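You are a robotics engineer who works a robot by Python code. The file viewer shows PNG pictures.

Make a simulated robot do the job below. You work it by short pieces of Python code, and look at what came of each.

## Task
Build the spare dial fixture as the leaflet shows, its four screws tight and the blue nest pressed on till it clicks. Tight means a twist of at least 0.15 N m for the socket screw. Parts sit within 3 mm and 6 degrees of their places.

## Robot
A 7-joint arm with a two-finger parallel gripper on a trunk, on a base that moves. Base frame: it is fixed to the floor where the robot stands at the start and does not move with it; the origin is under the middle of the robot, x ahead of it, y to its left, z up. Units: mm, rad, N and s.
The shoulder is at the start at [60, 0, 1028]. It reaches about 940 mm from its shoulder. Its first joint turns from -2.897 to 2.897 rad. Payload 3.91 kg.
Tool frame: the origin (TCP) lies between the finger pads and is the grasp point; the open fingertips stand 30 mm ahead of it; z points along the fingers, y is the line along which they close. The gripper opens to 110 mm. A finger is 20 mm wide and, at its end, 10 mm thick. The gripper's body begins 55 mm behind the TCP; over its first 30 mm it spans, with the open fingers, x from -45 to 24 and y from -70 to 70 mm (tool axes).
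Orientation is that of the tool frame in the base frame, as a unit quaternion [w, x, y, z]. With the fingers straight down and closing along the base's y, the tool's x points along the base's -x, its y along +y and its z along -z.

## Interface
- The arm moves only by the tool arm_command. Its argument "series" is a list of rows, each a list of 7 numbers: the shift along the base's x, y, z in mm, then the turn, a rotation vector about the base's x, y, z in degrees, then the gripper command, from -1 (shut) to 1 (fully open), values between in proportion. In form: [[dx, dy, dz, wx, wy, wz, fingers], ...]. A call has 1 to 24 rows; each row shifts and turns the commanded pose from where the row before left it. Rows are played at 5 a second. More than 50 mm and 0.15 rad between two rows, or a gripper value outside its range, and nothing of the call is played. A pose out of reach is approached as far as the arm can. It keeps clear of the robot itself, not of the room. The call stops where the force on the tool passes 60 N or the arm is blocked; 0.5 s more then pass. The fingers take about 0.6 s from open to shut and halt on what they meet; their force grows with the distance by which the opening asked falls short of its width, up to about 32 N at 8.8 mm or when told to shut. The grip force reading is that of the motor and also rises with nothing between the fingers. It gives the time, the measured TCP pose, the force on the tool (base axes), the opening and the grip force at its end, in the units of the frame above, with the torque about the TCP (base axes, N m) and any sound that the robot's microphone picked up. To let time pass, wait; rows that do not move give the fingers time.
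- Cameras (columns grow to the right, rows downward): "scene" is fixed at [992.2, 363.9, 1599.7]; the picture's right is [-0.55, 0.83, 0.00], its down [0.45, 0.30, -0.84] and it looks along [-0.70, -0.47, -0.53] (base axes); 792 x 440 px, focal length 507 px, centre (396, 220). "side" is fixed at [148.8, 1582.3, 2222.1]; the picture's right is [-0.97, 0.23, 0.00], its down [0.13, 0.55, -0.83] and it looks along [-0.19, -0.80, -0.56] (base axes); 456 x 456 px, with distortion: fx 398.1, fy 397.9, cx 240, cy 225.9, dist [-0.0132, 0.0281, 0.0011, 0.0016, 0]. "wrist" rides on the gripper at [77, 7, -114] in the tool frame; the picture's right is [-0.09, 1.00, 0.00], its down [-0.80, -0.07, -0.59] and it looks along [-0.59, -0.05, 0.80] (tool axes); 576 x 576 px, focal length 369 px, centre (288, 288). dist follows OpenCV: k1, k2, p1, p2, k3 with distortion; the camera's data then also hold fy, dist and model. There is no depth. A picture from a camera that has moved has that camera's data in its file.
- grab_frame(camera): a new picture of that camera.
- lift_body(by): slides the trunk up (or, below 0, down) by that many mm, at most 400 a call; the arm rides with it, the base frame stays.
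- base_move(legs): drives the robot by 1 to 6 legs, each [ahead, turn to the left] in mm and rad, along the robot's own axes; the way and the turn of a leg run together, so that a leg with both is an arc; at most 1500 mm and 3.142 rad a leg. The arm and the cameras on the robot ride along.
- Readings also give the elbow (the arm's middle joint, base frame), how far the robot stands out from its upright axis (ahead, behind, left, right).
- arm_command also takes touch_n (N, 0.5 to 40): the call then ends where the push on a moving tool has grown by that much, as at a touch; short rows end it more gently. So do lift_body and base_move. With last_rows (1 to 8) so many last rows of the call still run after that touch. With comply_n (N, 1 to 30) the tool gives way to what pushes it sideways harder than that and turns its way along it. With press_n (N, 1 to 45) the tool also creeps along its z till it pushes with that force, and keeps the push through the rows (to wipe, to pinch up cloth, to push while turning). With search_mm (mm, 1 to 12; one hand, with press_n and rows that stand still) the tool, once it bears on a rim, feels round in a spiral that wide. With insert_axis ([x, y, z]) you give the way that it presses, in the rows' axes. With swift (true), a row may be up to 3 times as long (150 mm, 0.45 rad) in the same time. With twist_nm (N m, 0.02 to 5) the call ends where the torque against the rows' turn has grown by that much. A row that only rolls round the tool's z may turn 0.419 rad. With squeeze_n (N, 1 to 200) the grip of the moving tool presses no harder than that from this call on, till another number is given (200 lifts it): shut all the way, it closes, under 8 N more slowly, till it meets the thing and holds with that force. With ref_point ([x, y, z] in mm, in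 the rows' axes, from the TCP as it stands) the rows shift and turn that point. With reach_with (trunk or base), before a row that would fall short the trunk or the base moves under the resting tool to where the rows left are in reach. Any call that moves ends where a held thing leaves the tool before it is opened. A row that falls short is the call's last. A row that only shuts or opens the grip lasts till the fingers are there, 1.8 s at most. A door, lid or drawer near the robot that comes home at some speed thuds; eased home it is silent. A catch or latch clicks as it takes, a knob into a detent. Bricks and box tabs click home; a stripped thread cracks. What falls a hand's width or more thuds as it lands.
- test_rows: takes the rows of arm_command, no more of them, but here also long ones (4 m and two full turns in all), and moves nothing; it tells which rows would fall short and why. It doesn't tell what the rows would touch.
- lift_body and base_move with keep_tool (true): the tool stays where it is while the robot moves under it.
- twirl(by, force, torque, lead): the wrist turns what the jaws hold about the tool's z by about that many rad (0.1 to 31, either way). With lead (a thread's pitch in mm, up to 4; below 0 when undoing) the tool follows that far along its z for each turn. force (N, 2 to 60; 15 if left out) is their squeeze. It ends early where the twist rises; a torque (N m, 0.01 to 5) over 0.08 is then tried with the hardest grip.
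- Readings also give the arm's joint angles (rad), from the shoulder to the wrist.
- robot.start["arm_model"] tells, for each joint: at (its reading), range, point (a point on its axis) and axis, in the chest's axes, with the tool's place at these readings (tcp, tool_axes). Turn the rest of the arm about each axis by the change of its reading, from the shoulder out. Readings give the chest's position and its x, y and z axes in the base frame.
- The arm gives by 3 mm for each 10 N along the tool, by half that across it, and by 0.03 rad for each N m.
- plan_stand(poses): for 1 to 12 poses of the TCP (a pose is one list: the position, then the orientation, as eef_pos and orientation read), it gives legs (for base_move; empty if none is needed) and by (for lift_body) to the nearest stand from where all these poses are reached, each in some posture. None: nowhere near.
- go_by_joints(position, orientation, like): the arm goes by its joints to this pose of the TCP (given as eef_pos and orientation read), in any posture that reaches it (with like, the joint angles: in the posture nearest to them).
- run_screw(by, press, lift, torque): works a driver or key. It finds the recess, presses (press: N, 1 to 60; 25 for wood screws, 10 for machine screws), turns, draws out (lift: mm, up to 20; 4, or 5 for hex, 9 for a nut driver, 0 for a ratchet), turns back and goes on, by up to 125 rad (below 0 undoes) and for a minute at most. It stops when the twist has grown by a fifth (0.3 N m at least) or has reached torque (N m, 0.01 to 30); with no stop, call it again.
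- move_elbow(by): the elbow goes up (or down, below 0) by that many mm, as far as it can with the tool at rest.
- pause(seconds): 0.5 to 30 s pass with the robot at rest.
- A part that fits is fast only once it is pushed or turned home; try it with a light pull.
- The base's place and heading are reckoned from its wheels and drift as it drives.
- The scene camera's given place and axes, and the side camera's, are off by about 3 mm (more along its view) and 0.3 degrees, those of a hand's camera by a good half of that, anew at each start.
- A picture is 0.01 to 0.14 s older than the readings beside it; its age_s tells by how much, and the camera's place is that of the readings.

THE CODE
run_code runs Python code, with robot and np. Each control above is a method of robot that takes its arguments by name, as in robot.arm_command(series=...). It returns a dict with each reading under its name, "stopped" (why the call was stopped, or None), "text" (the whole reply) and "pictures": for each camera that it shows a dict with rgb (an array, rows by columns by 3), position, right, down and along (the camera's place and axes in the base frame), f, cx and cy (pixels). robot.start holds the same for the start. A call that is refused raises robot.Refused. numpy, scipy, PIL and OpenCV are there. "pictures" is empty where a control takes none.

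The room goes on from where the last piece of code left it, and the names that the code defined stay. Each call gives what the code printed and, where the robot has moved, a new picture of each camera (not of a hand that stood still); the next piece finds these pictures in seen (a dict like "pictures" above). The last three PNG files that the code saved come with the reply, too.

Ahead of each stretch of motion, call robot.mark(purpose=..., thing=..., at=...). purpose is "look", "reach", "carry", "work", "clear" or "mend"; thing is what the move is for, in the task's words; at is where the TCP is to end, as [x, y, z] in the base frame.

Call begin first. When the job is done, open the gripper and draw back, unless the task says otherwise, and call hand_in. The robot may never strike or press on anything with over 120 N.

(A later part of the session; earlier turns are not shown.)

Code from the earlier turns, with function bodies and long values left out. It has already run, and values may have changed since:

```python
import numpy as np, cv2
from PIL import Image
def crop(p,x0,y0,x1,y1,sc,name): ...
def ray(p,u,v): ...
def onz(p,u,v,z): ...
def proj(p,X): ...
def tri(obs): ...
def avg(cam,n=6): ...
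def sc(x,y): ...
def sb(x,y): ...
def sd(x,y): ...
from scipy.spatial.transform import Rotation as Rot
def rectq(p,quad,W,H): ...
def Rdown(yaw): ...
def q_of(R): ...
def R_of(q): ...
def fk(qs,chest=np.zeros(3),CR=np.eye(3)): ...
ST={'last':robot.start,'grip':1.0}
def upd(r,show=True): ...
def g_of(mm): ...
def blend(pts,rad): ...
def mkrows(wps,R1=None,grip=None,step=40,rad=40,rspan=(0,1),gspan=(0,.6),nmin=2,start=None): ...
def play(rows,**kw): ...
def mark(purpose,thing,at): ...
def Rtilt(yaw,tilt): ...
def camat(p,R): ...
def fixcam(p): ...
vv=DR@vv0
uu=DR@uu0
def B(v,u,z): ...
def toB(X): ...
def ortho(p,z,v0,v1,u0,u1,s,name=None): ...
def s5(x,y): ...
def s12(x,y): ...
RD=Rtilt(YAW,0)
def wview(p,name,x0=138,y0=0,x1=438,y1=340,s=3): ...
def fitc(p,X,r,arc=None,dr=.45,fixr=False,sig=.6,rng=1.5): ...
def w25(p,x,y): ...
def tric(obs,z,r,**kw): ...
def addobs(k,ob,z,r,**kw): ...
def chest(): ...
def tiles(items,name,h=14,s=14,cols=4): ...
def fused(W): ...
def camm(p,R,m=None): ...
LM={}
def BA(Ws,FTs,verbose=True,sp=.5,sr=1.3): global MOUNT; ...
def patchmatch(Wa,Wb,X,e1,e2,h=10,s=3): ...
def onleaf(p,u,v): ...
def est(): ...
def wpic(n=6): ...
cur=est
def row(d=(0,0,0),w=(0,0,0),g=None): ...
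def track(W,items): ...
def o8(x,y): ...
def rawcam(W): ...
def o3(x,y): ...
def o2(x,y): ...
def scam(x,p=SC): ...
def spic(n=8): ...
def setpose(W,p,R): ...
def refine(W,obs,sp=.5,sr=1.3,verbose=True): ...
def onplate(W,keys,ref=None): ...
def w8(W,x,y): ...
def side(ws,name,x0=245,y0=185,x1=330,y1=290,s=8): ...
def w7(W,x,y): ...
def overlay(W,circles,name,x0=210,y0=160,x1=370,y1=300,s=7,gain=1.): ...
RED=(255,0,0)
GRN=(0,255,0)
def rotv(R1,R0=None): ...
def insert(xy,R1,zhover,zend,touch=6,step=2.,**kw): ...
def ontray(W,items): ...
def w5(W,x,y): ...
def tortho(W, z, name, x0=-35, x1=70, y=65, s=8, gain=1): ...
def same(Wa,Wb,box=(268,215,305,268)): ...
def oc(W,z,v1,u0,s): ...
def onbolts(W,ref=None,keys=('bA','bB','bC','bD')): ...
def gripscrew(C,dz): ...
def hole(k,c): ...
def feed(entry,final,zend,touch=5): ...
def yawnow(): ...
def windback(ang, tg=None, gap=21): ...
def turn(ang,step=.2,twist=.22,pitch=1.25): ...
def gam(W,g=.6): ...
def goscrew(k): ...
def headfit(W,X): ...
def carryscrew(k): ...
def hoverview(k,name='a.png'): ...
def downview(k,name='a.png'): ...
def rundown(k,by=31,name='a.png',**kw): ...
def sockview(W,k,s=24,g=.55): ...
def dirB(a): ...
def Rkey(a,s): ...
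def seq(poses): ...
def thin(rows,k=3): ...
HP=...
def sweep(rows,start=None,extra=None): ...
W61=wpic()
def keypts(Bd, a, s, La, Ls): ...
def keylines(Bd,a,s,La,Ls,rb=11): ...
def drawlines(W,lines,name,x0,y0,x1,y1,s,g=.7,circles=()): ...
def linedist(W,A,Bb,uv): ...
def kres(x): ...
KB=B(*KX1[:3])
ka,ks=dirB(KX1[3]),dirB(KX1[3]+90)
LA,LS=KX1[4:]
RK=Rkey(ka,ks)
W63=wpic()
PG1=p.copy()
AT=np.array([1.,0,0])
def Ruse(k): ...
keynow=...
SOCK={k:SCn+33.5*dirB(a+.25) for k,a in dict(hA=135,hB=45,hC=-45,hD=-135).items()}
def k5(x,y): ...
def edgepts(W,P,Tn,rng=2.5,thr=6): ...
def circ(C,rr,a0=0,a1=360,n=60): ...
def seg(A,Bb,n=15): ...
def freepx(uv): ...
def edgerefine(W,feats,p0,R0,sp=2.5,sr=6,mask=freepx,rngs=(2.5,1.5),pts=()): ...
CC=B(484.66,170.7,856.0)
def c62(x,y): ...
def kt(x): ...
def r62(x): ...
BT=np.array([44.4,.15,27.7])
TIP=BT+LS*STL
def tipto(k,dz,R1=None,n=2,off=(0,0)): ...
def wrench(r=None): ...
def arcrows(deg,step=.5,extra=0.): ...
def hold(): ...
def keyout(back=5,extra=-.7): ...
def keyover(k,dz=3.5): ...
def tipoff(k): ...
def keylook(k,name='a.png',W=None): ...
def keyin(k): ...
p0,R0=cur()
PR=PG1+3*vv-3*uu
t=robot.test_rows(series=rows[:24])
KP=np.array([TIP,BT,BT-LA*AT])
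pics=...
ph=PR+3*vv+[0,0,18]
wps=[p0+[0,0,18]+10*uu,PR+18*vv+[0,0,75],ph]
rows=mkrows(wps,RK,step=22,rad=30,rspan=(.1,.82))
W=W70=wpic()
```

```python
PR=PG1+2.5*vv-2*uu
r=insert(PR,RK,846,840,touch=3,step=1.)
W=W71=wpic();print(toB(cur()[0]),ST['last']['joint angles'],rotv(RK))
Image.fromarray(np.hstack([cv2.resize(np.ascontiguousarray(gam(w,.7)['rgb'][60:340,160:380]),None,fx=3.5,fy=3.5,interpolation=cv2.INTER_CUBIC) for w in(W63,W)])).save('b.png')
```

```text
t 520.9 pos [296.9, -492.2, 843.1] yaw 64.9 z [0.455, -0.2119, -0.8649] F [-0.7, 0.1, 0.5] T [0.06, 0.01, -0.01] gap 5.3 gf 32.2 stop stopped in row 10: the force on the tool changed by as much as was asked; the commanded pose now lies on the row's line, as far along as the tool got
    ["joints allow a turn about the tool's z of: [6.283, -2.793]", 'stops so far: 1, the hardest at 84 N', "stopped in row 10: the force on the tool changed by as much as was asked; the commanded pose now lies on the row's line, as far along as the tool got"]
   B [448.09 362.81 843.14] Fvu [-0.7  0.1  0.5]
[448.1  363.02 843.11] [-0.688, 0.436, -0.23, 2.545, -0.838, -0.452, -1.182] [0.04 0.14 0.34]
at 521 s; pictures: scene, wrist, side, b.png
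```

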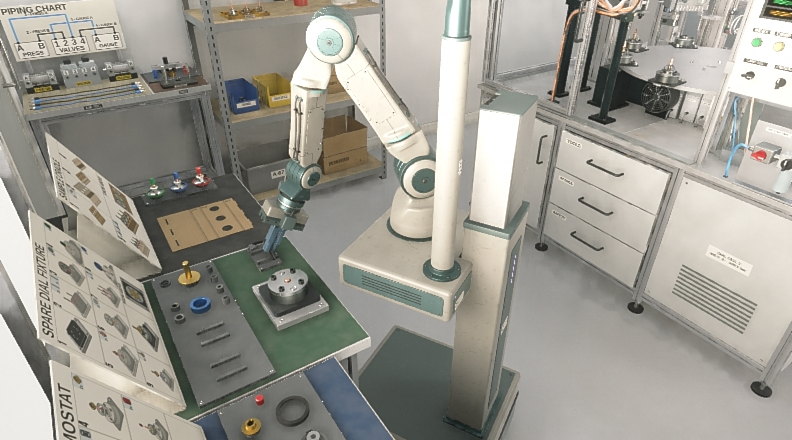

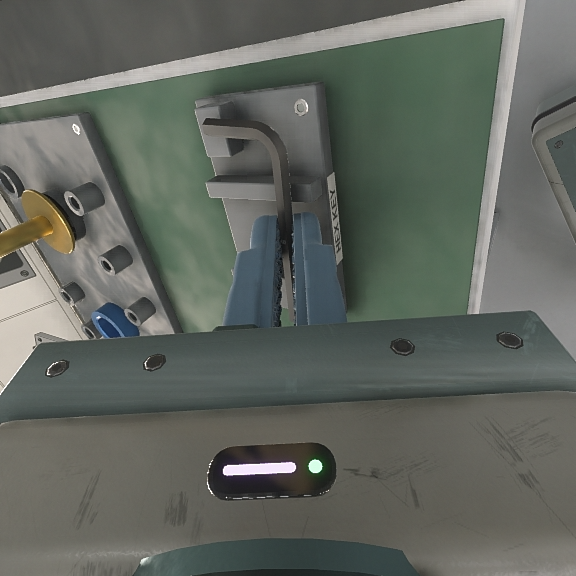

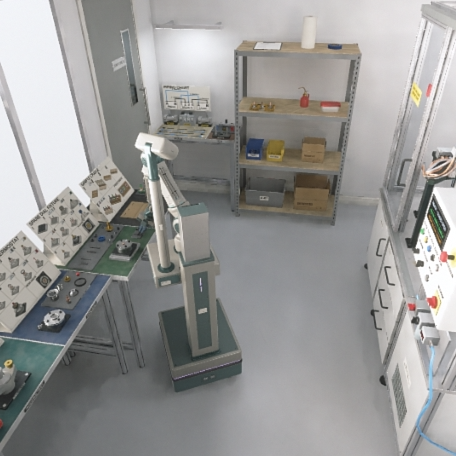

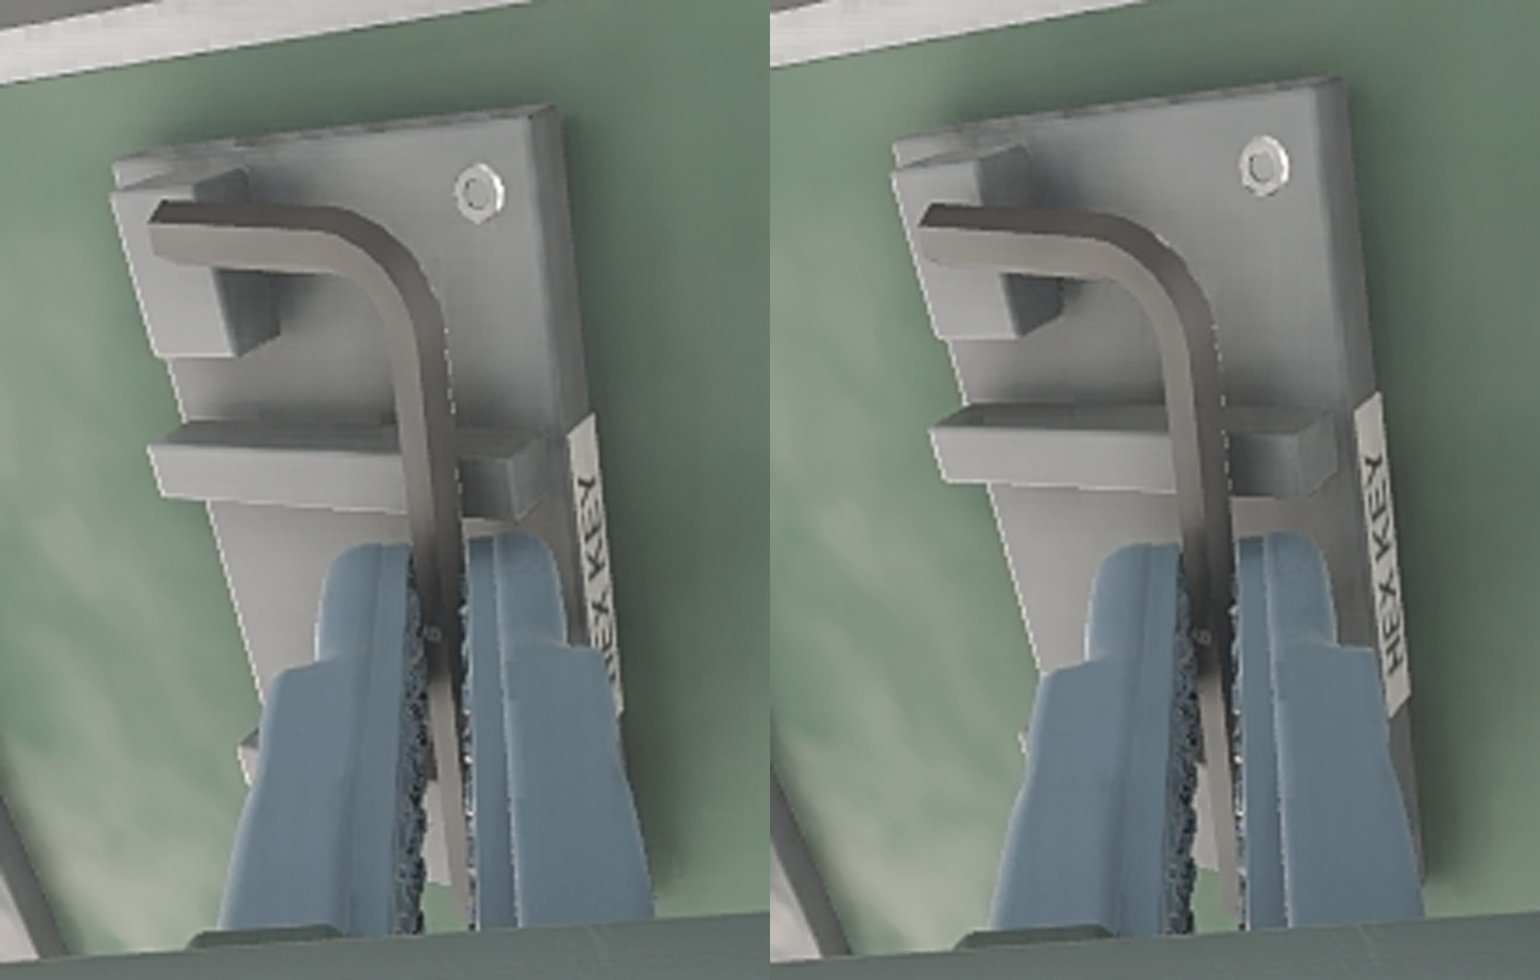

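```python
p0,R0=cur();zt=R0[:,2];g=g_of(13.5)
rows=[row(g=g),row(g=g)]+[row(-zt*2.5,g=g),row(-zt*3.5+[0,0,.5],g=g),row(-zt*3+[0,0,2],g=g),row([0,0,7],g=g)]
t=robot.test_rows(series=rows);print(t['text'])
if 'every row' in t['text']:
    mark('clear','hex key',p0-zt*9+[0,0,9.5])
    r=play(rows)
W=W72=wpic();print(toB(cur()[0]),ST['last']['joint angles'])
_=drawlines(W,keylines(KB,ka,ks,LA,LS),'a.png',130,20,450,340,4)
```

```text
every row is in reach
t 522.8 pos [291.2, -490.2, 861.3] yaw 64.9 z [0.455, -0.2119, -0.8649] F [-0.7, -0.9, 0.1] T [0.02, -0.02, -0.03] gap 13.1 gf 0.2 stop None
    ["joints allow a turn about the tool's z of: [6.283, -2.443]", 'stops so far: 1, the hardest at 84 N']
[442.13 362.26 860.51] [-0.654, 0.367, -0.202, 2.559, -0.915, -0.401, -1.119]
at 523 s; pictures: scene, wrist, side, a.png
```

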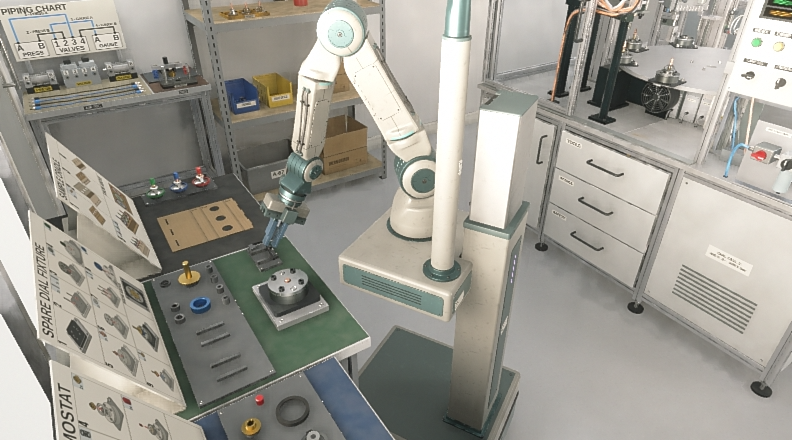

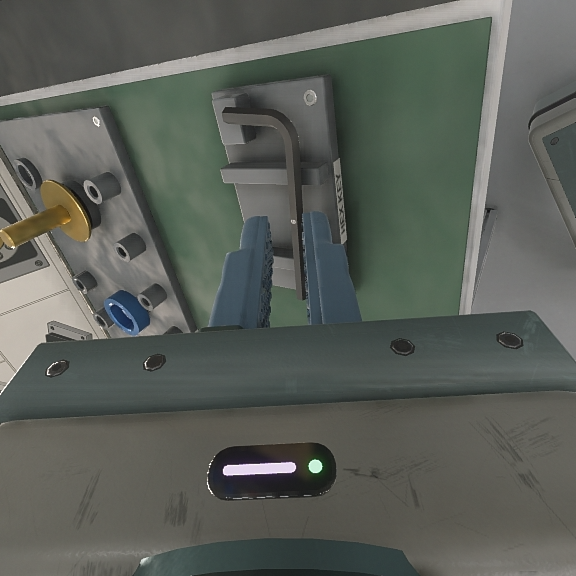

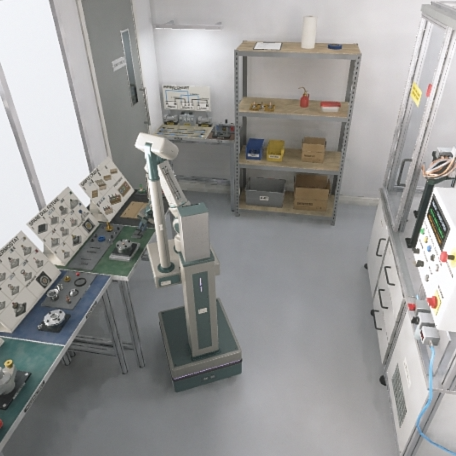

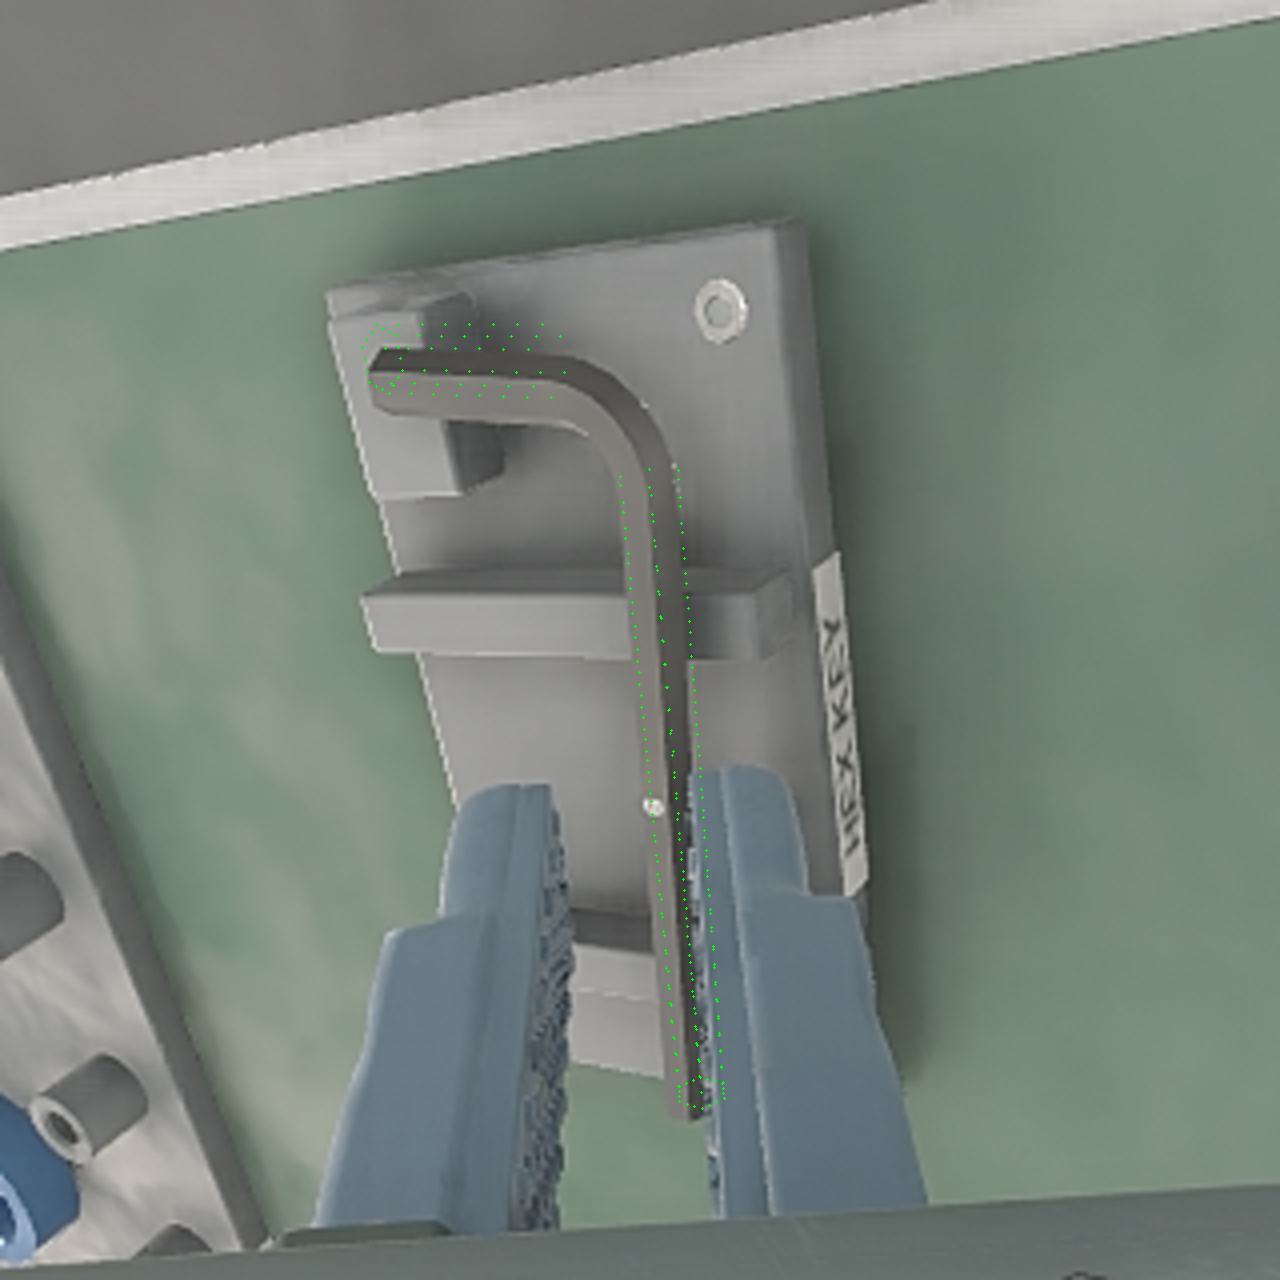

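```python
p0,R0=cur();NB=LM['blue'].copy()
tg=np.array([*NB[:2],866.])
wps=[p0+[0,0,50]+12*vv,np.array([*NB[:2],915.])-25*vv-5*uu,tg]
rows=mkrows(wps,RD,grip=g_of(58),step=35,rad=40,rspan=(.05,.8),gspan=(.2,.7))
t=robot.test_rows(series=rows[:24]);print(len(rows),t['text'],sweep(rows))
# clearance to brass stem
p,R=cur();BS=LM['bflange'];dm=[]
for r_ in rows:
    p=p+r_[:3];R=Rot.from_rotvec(r_[3:6],degrees=True).as_matrix()@R
    X=p+np.array([[x,y,z] for x in(-10,10) for y in(-45,0,45) for z in(32,10,-10)])@R.T
    dm.append(min(np.hypot(np.linalg.norm(x[:2]-BS[:2])-7,max(0,x[2]-870)) for x in X))
print(np.round(dm))
if 'every row' in t['text'] and min(dm)>25:
    mark('reach','blue nest',[*NB[:2],841])
    r=play(rows)
    W=W73=wpic();print(toB(cur()[0]),ST['last']['joint angles'],rotv(RD))
    ontray(W,[('blue',21.5),('bflange',24.9),('tray1',2.9)])
    overlay(W,[(NB,21.5,RED),(NB,14,RED),(NB-[0,0,15],21.5,GRN)],'a.png',170,130,410,330,6)
```

```text
17 every row is in reach [ 7. 22. 40. 50. 52. 53. 54. 55. 56. 57. 58. 60. 58. 47. 29. 17. 12.]
[160. 157. 150. 137. 121. 106.  93.  80.  69.  61.  55.  54.  55.  56.  55.  54.  54.]
t 526.8 pos [544.6, -461.5, 867.0] yaw -20.1 z [0.0023, 0.0016, -1.0] F [0.2, 0.1, -0.4] T [0.02, 0.03, 0.03] gap 58.1 gf 0.1 stop None
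    ["joints allow a turn about the tool's z of: [0.698, -5.76]", 'stops so far: 1, the hardest at 84 N']
[670.04 248.44 866.43] [-1.531, 0.949, -0.888, 1.581, -2.311, -1.026, 2.466] [-0.09  0.06 -0.05]
refined [669.99 248.85 866.54] [-0.2  -0.37  0.11 -0.26  0.12  0.15] res px 0.07 2
at 527 s; pictures: scene, wrist, side, a.png
```

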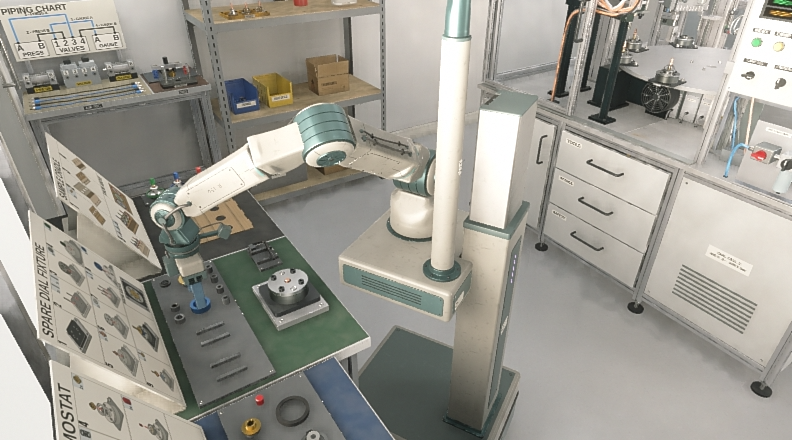

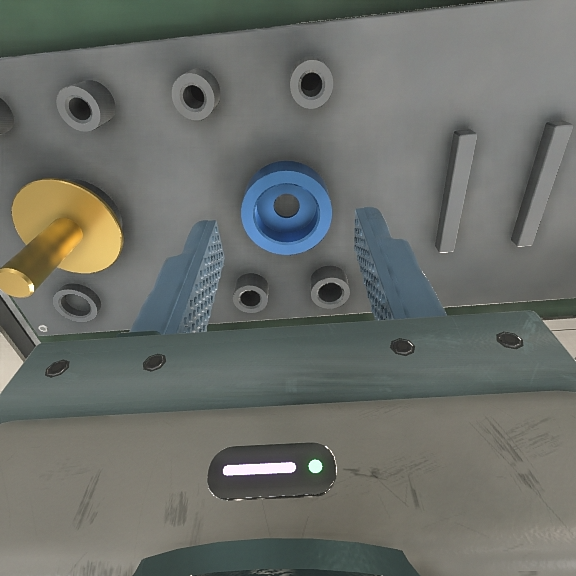

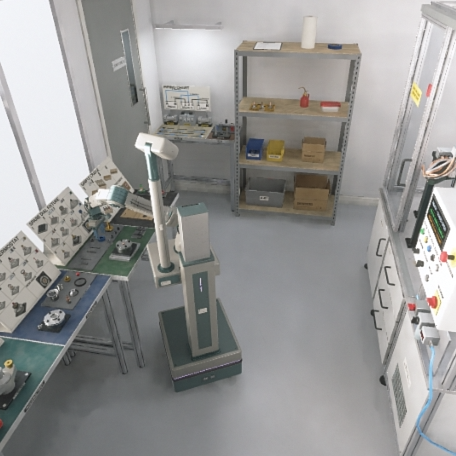

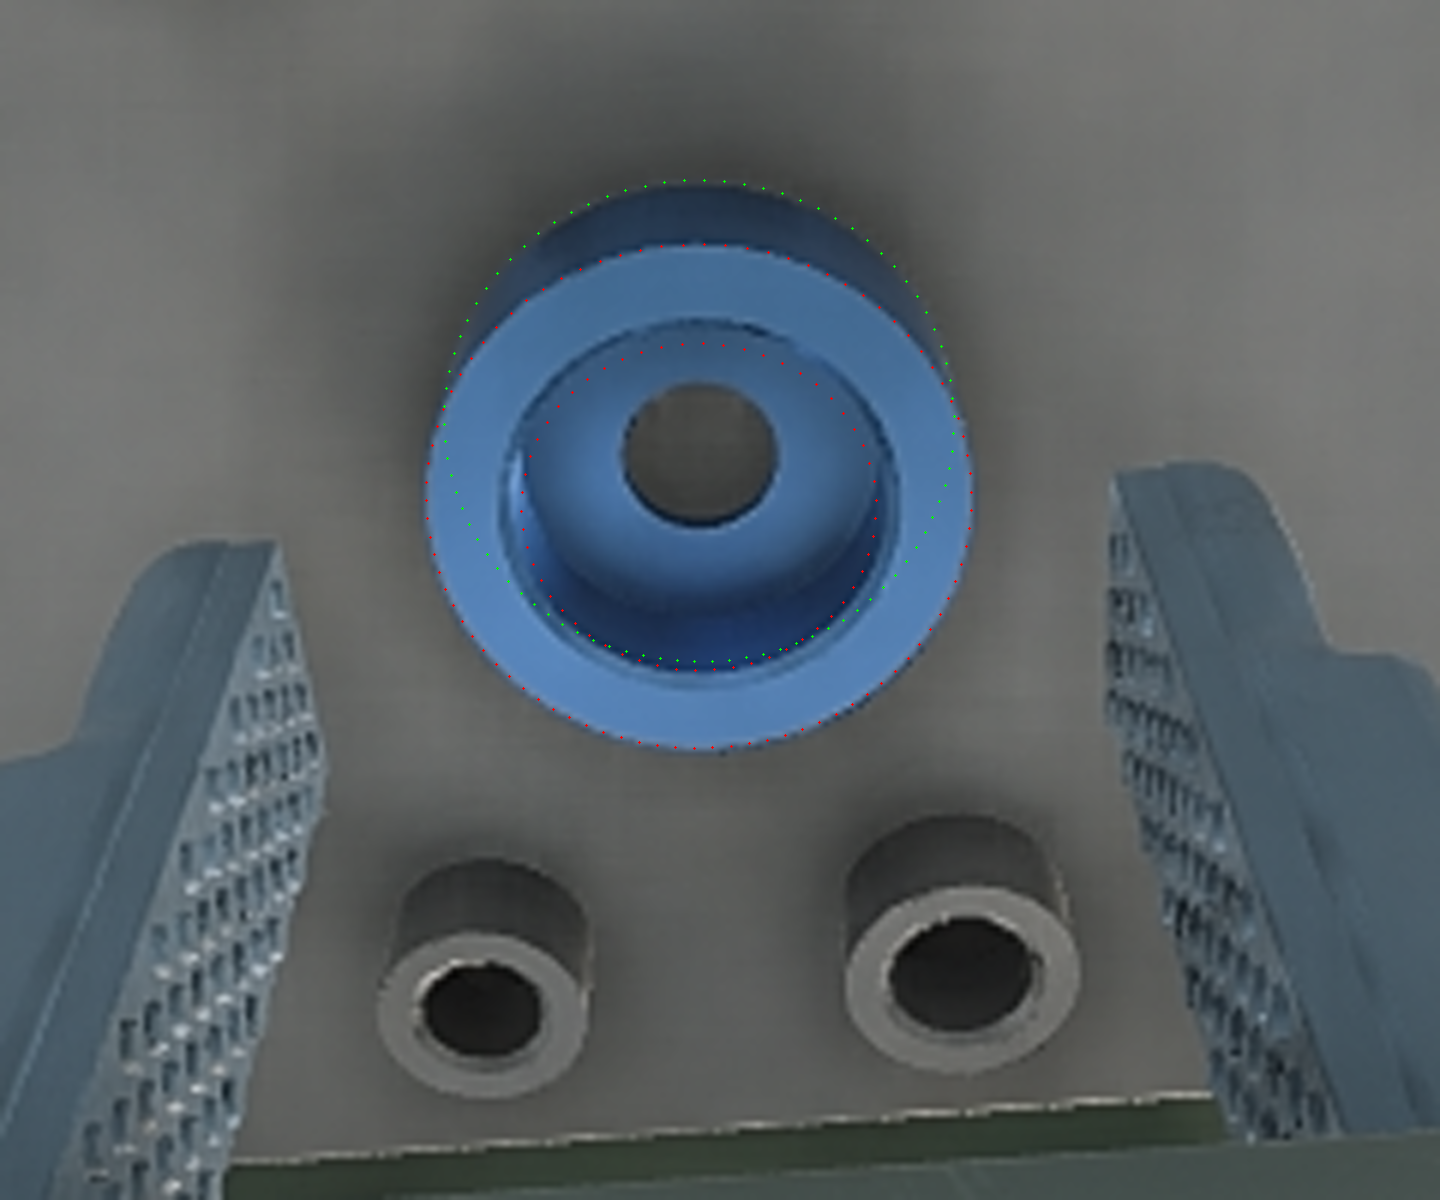

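```python
tg=np.array([*NB[:2],841.])
# check reach at the fixture from this posture first
p0,R0=cur()
tr=[row(tg-p0),row([0,0,75]),row(np.array([*CC[:2],916])-tg-[0,0,75]),row([0,0,-25])]
print(robot.test_rows(series=tr)['text'])
r=play(mkrows([tg],RD,grip=g_of(52),step=10)+[row(),row(g=-1),row(g=-1)],squeeze_n=200)
W=W74=wpic();print(toB(cur()[0]),ST['last']['joint angles'],rotv(RD))
ontray(W,[('bflange',24.9),('tray1',2.9)])
C,rr=fitc(W,NB,21.5);p,R=cur();NT=R.T@(C-p);print(toB(C),rr,'nest top in tool',NT)
overlay(W,[(C,rr,RED),(NB-[0,0,14],21.5,GRN)],'a.png',170,130,410,330,6)
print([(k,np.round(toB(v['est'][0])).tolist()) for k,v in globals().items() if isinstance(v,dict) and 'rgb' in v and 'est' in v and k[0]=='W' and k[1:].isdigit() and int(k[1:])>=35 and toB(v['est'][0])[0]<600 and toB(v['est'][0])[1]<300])
```

```text
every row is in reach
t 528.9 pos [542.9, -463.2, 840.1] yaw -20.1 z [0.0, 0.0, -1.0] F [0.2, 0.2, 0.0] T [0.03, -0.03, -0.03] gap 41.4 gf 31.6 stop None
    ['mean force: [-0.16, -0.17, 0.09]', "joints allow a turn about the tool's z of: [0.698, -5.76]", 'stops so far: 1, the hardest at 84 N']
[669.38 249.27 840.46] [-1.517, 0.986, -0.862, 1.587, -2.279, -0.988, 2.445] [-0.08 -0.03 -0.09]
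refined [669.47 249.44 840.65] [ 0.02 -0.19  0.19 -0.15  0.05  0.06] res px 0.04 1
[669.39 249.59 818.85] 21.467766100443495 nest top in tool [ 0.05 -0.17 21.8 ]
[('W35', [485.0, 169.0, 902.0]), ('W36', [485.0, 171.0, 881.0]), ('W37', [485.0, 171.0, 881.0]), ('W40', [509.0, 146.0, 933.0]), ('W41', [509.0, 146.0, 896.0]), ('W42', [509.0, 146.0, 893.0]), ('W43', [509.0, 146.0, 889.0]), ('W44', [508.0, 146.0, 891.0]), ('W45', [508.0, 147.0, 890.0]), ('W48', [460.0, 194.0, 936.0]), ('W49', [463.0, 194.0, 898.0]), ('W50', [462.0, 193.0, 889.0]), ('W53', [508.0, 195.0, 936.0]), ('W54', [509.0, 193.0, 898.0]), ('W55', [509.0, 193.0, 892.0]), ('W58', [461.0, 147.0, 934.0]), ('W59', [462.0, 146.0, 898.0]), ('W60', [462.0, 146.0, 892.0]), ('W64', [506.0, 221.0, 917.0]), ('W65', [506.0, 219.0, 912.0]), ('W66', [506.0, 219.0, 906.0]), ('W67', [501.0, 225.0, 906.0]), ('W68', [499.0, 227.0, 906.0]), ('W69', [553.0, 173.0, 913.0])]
at 529 s; pictures: scene, wrist, side, a.png
```

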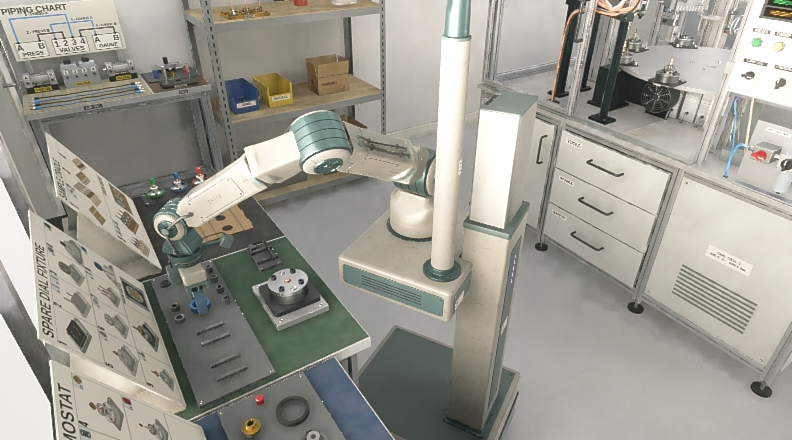

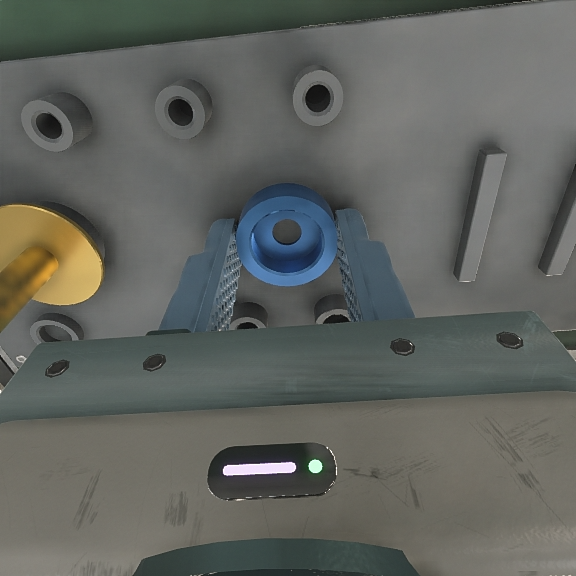

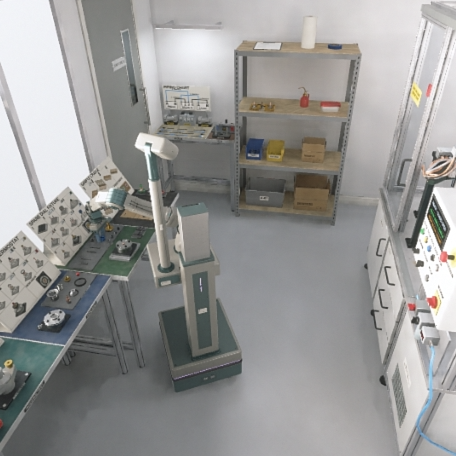

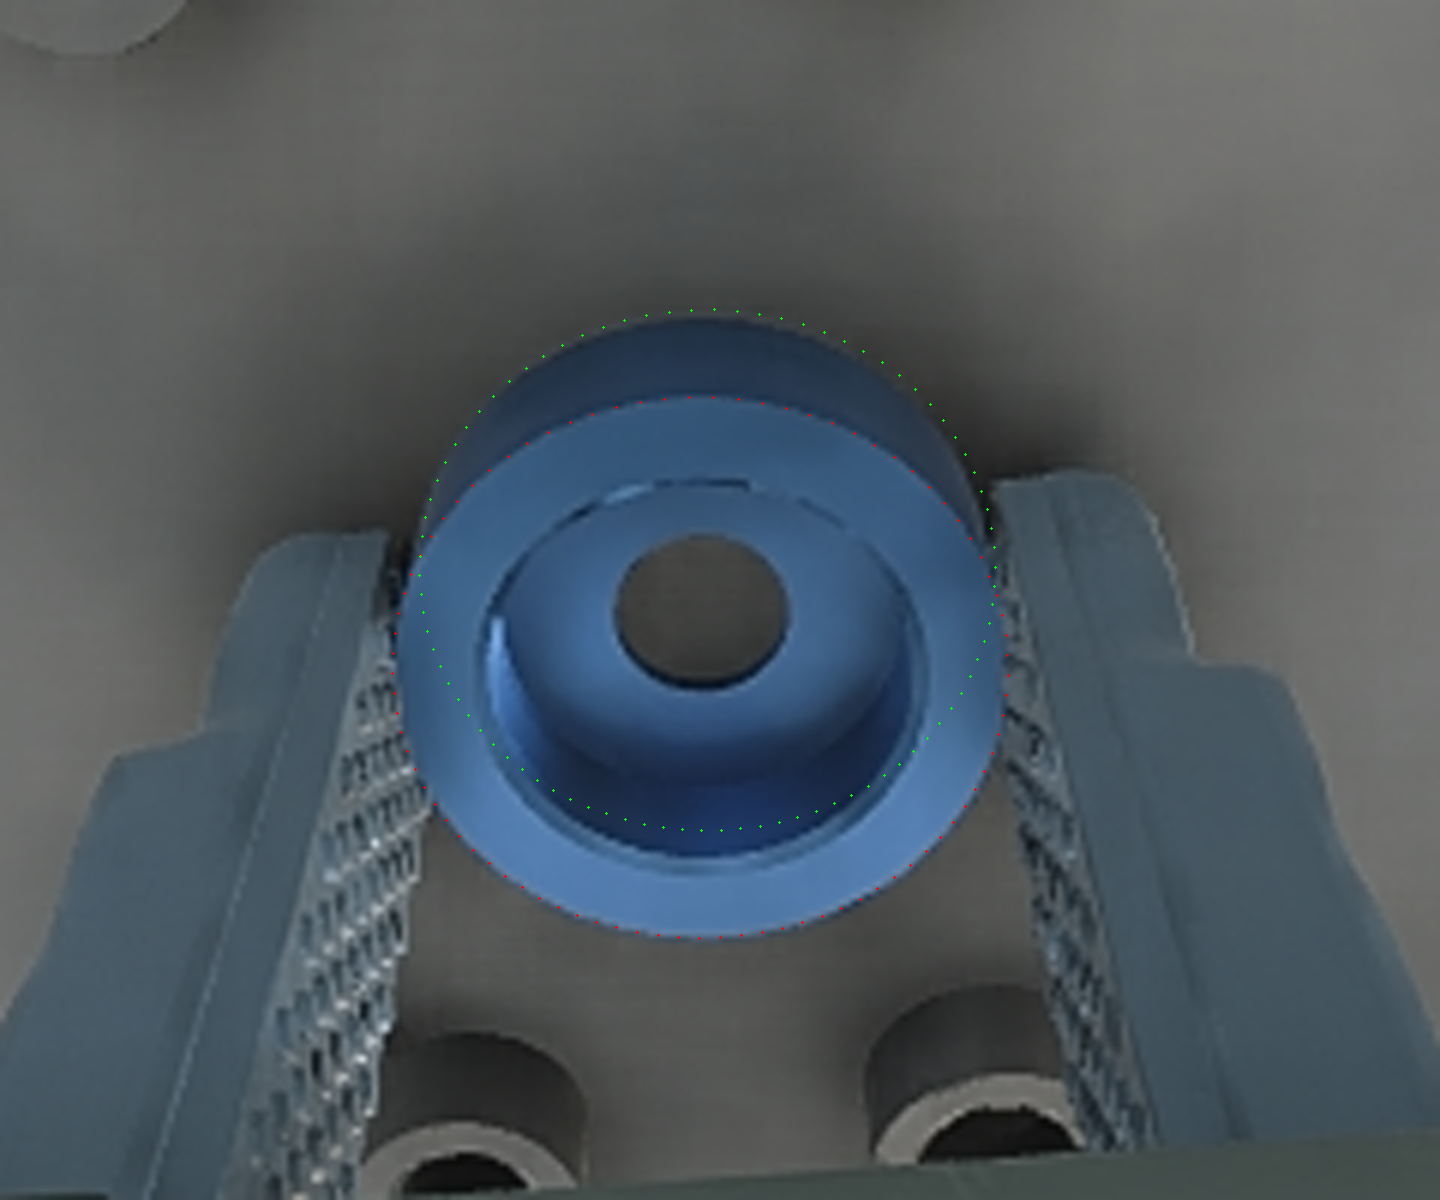

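```python
ims=[]
for z in(860,861,862):
    row_=[]
    for nm in('W37','W42','W55','W59','W65','W67','W69'):
        w=globals()[nm];c=toB(CC)
        im=ortho(w,z,c[0]-11,c[0]+11,c[1]-11,c[1]+11,11).copy()
        for rr in(4.5,6): 
            for a in np.linspace(0,6.283,24,endpoint=False): cv2.circle(im,(int(121+11*rr*np.cos(a)),int(121+11*rr*np.sin(a))),1,RED,-1)
        row_.append(im)
    ims.append(np.hstack([i[:242,:242] for i in row_]))
Image.fromarray(np.vstack(ims)).save('a.png');print(toB(CC))
```

```text
[484.66 170.7  856.  ]
at 529 s; pictures: a.png
```

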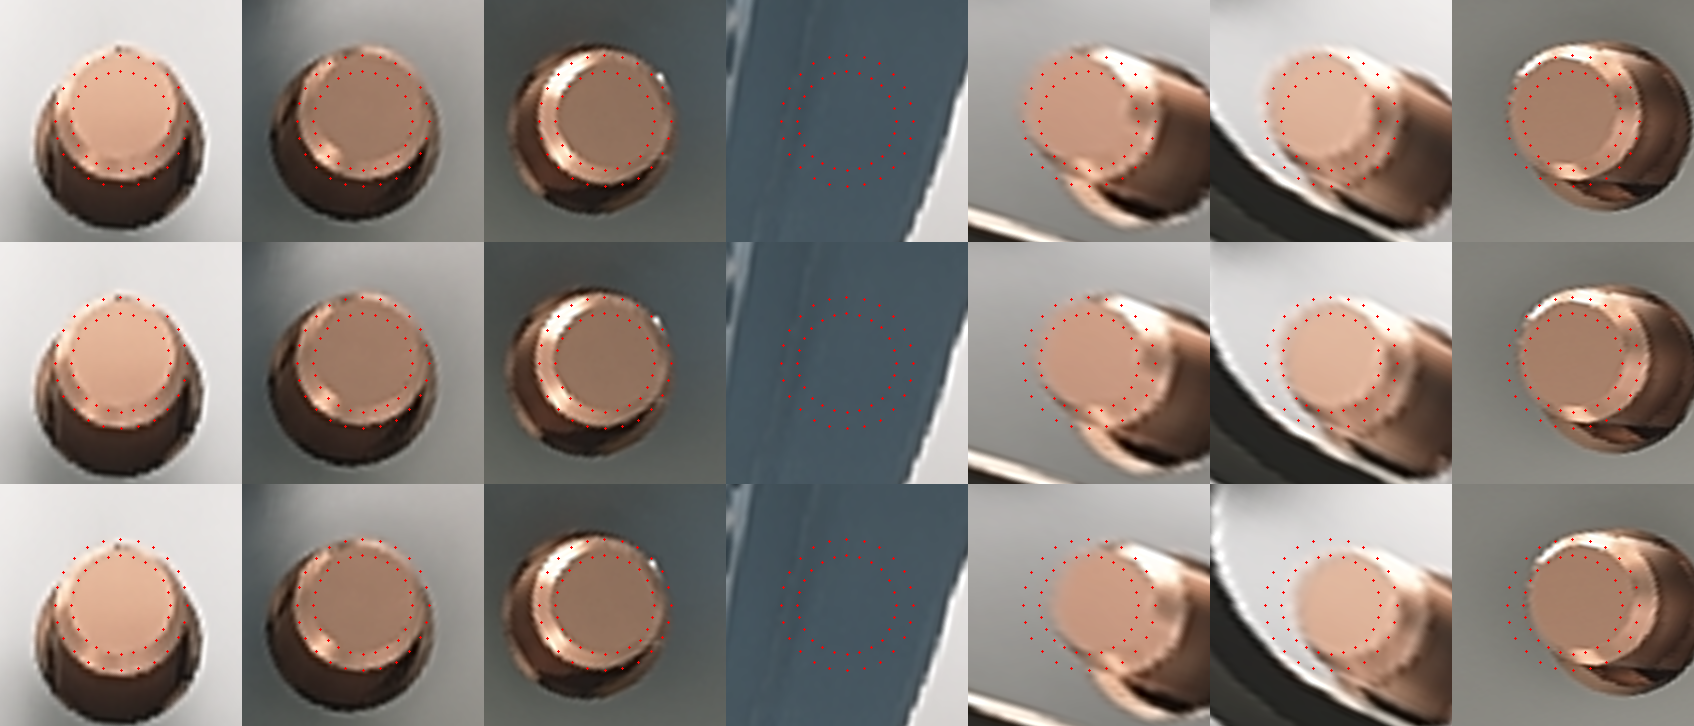

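```python
STEM=CC+.4*vv;STEM[2]=861
p0,R0=cur();tg=np.array([*STEM[:2],903.])
mark('carry','blue nest',[*STEM[:2],892])
r=play(mkrows([[*p0[:2],920],[*STEM[:2],922],tg],RD,step=32,rad=40))
W=W75=wpic();print(toB(cur()[0]),ST['last']['joint angles'],rotv(RD))
onbolts(W)
p,R=cur();C,rr=fitc(W,p+R@NT,21.5);print('nest in tool',R.T@(C-p),rr,'nest-stem',toB(p+R@(NT+[0,0,14]))-toB(STEM))
overlay(W,[(C,rr,RED),(CC,45.1,GRN)]+[(SOCK[k],6.2,GRN) for k in SOCK]+[(STEM,4.5,GRN)],'a.png',160,100,420,330,6)
```

```text
t 531.5 pos [396.3, -324.5, 903.3] yaw -20.0 z [0.0, 0.0, -1.0] F [-0.3, -0.2, 0.3] T [-0.01, 0.0, -0.02] gap 41.4 gf 32.0 stop None
    ["joints allow a turn about the tool's z of: [0.175, -5.934]", 'stops so far: 1, the hardest at 84 N']
[484.03 170.61 903.02] [-2.021, 0.557, -1.075, 2.241, -2.403, -0.763, 2.508] [-0.07 -0.09 -0.05]
refined [484.06 170.52 903.39] [ 0.07  0.07  0.36  0.05 -0.03  0.32] res px 0.11 3
nest in tool [ 0.11 -0.15 21.8 ] 21.422908460265088 nest-stem [-1.12 -0.04  6.59]
at 532 s; pictures: scene, wrist, side, a.png
```

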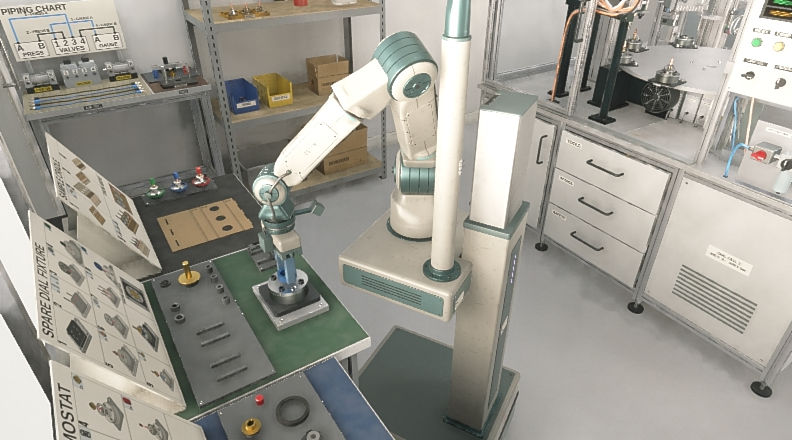

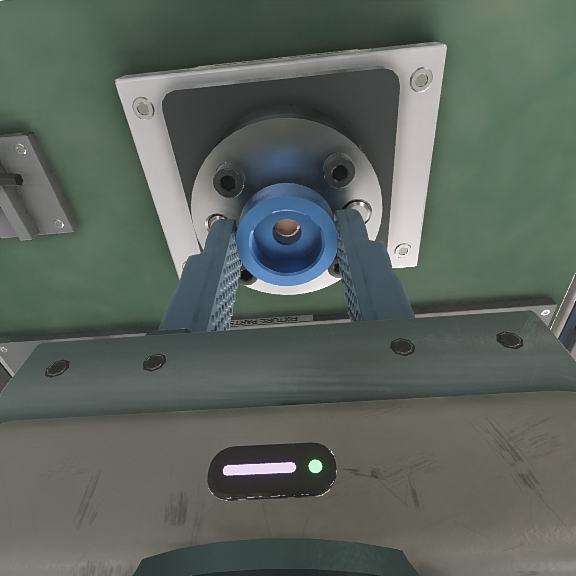

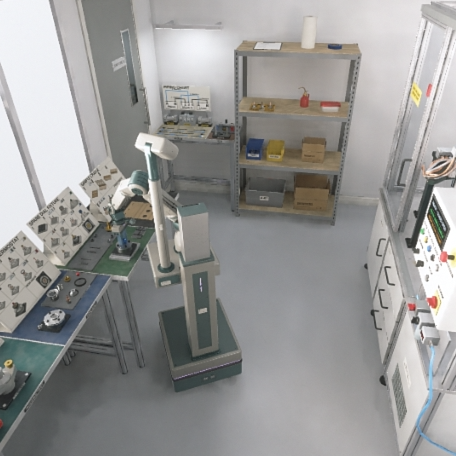

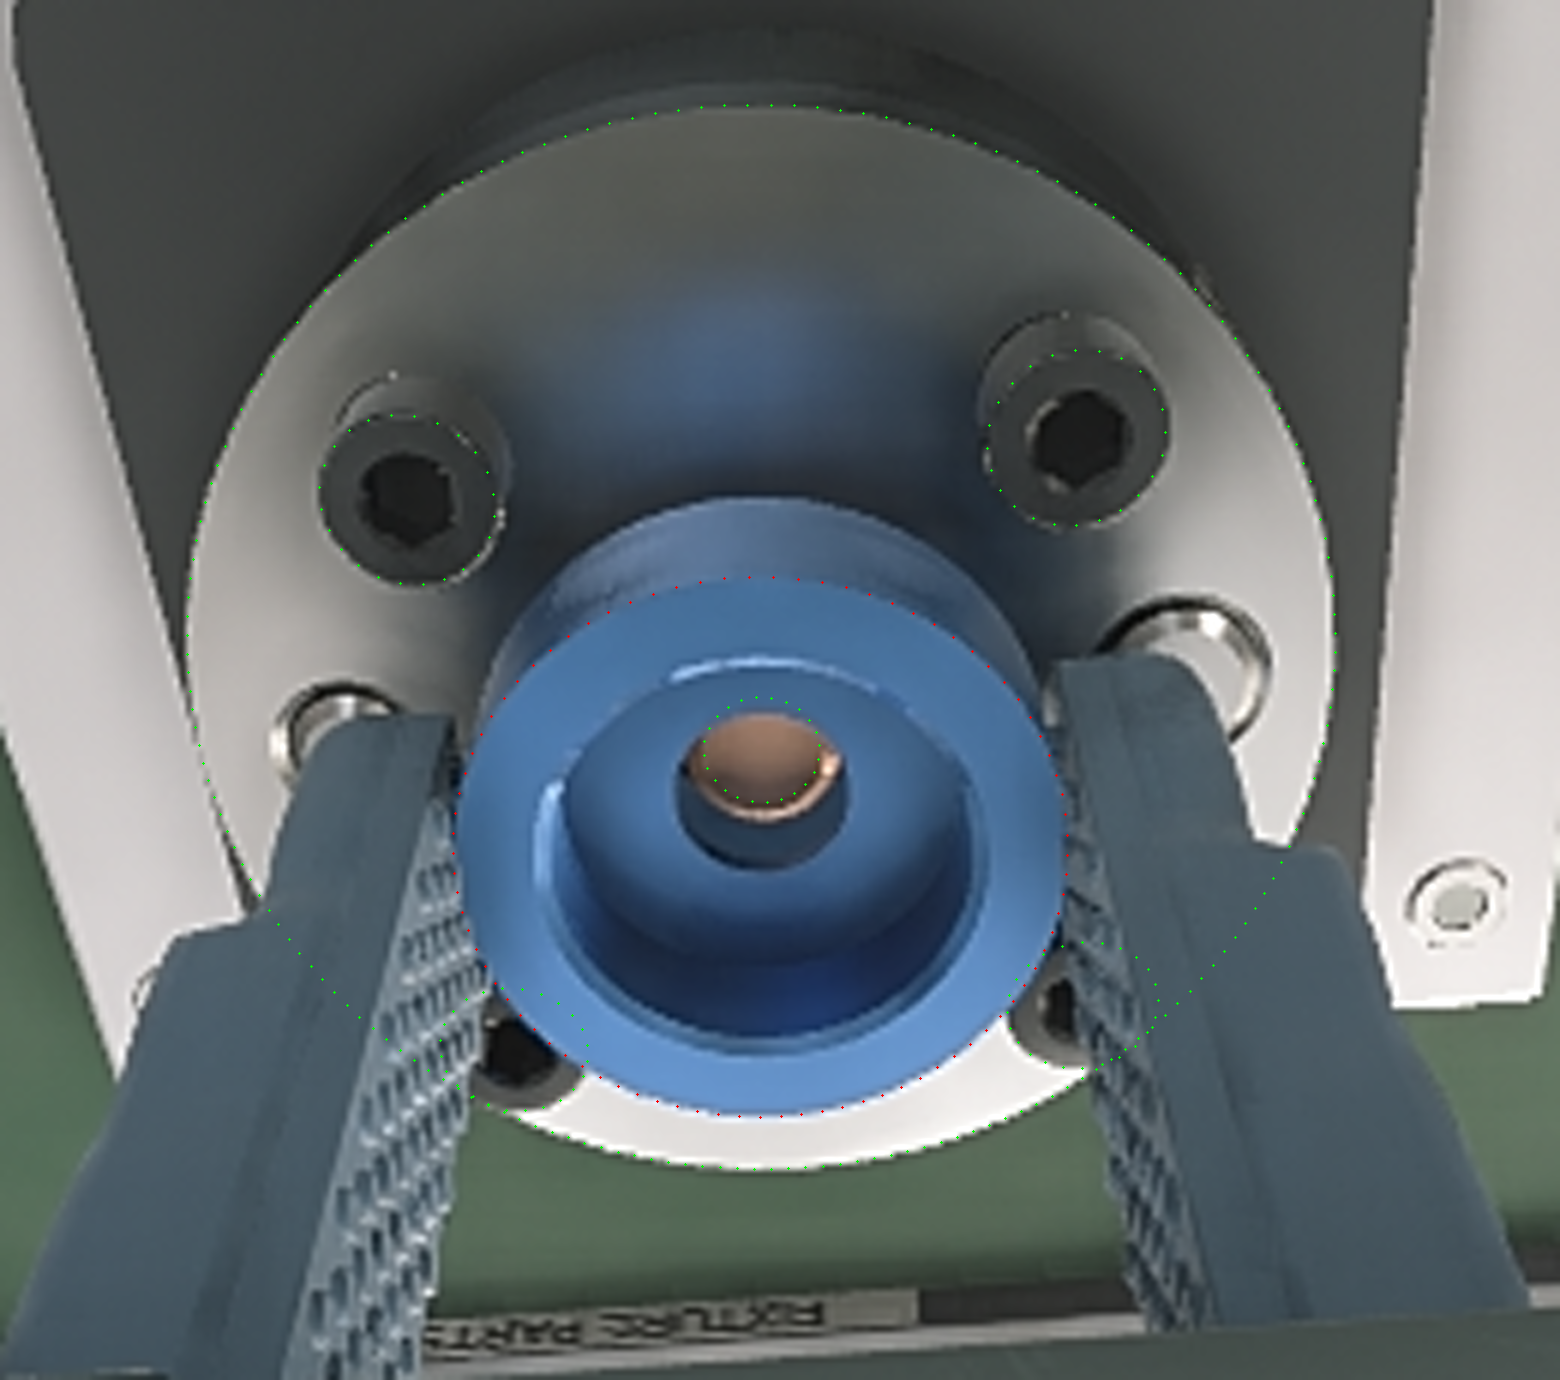

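```python
xy=STEM-RD@np.array([NT[0],NT[1],0])
r=insert(xy,RD,898.5,890.5,touch=4,step=1.)
print(r['text'])
W=W76=wpic();onbolts(W)
def nestlook(W,name='a.png'):
    p,R=cur();C,rr=fitc(W,p+R@NT,21.5);print('nest in tool',R.T@(C-p),round(rr,2),'nest bottom-stem top',toB(p+R@(NT+[0,0,14]))-toB(STEM))
    overlay(W,[(p+R@NT,21.45,RED),(CC,45.1,GRN)]+[(SOCK[k],6.2,GRN) for k in SOCK]+[(STEM,4.5,GRN)],name,160,100,420,330,6)
nestlook(W)
```

```text
t 534.2 pos [396.6, -323.9, 891.7] yaw -20.0 z [0.0, 0.0, -1.0] F [-2.3, -0.4, -1.7] T [0.0, -0.03, 0.0] gap 41.4 gf 32.0 stop stopped in row 10: the force on the tool changed by as much as was asked; the commanded pose now lies on the row's line, as far along as the tool got
    ["joints allow a turn about the tool's z of: [0.175, -5.934]", 'heard: snap', 'stops so far: 1, the hardest at 84 N', "stopped in row 10: the force on the tool changed by as much as was asked; the commanded pose now lies on the row's line, as far along as the tool got"]
   B [484.85 170.43 891.45] Fvu [-2.   1.2 -1.7]
t: 534.2
eef_pos: [396.6, -323.9, 891.7]
orientation: [0.0, 0.174, 0.985, 0.0]
force: [-2.3, -0.4, -1.7]
torque: [0.0, -0.03, 0.0]
finger_gap: 41.4
gripper_force: 32.0
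joint angles: [-1.993, 0.578, -1.042, 2.244, -2.367, -0.742, 2.478]
elbow: [240.2, -121.8, 1335.7]
joints allow a turn about the tool's z of: [0.175, -5.934]
trunk travel left (down, up): [-475.0, 135.0]
robot x, y, heading: [24.4, -153.7, -1.419]
stands out: [284.0, 250.0, 396.0, 258.0]
chest position: [24.7, -155.7, 1029.6]
chest axes: [[0.1505, -0.9886, 0.0], [0.9886, 0.1505, 0.0], [0.0001, 0.0, 1.0]]
heard: snap
stops so far: 1, the hardest at 84 N
stopped in row 10: the force on the tool changed by as much as was asked; the commanded pose now lies on the row's line, as far along as the tool got
refined [484.67 170.63 892.26] [-0.57 -0.    0.4   0.04  0.38 -0.21] res px 0.17 3
nest in tool [ 0.12 -0.16 21.8 ] 21.46 nest bottom-stem top [-0.48  0.07 -4.54]
at 534 s; pictures: scene, wrist, side, a.png
```

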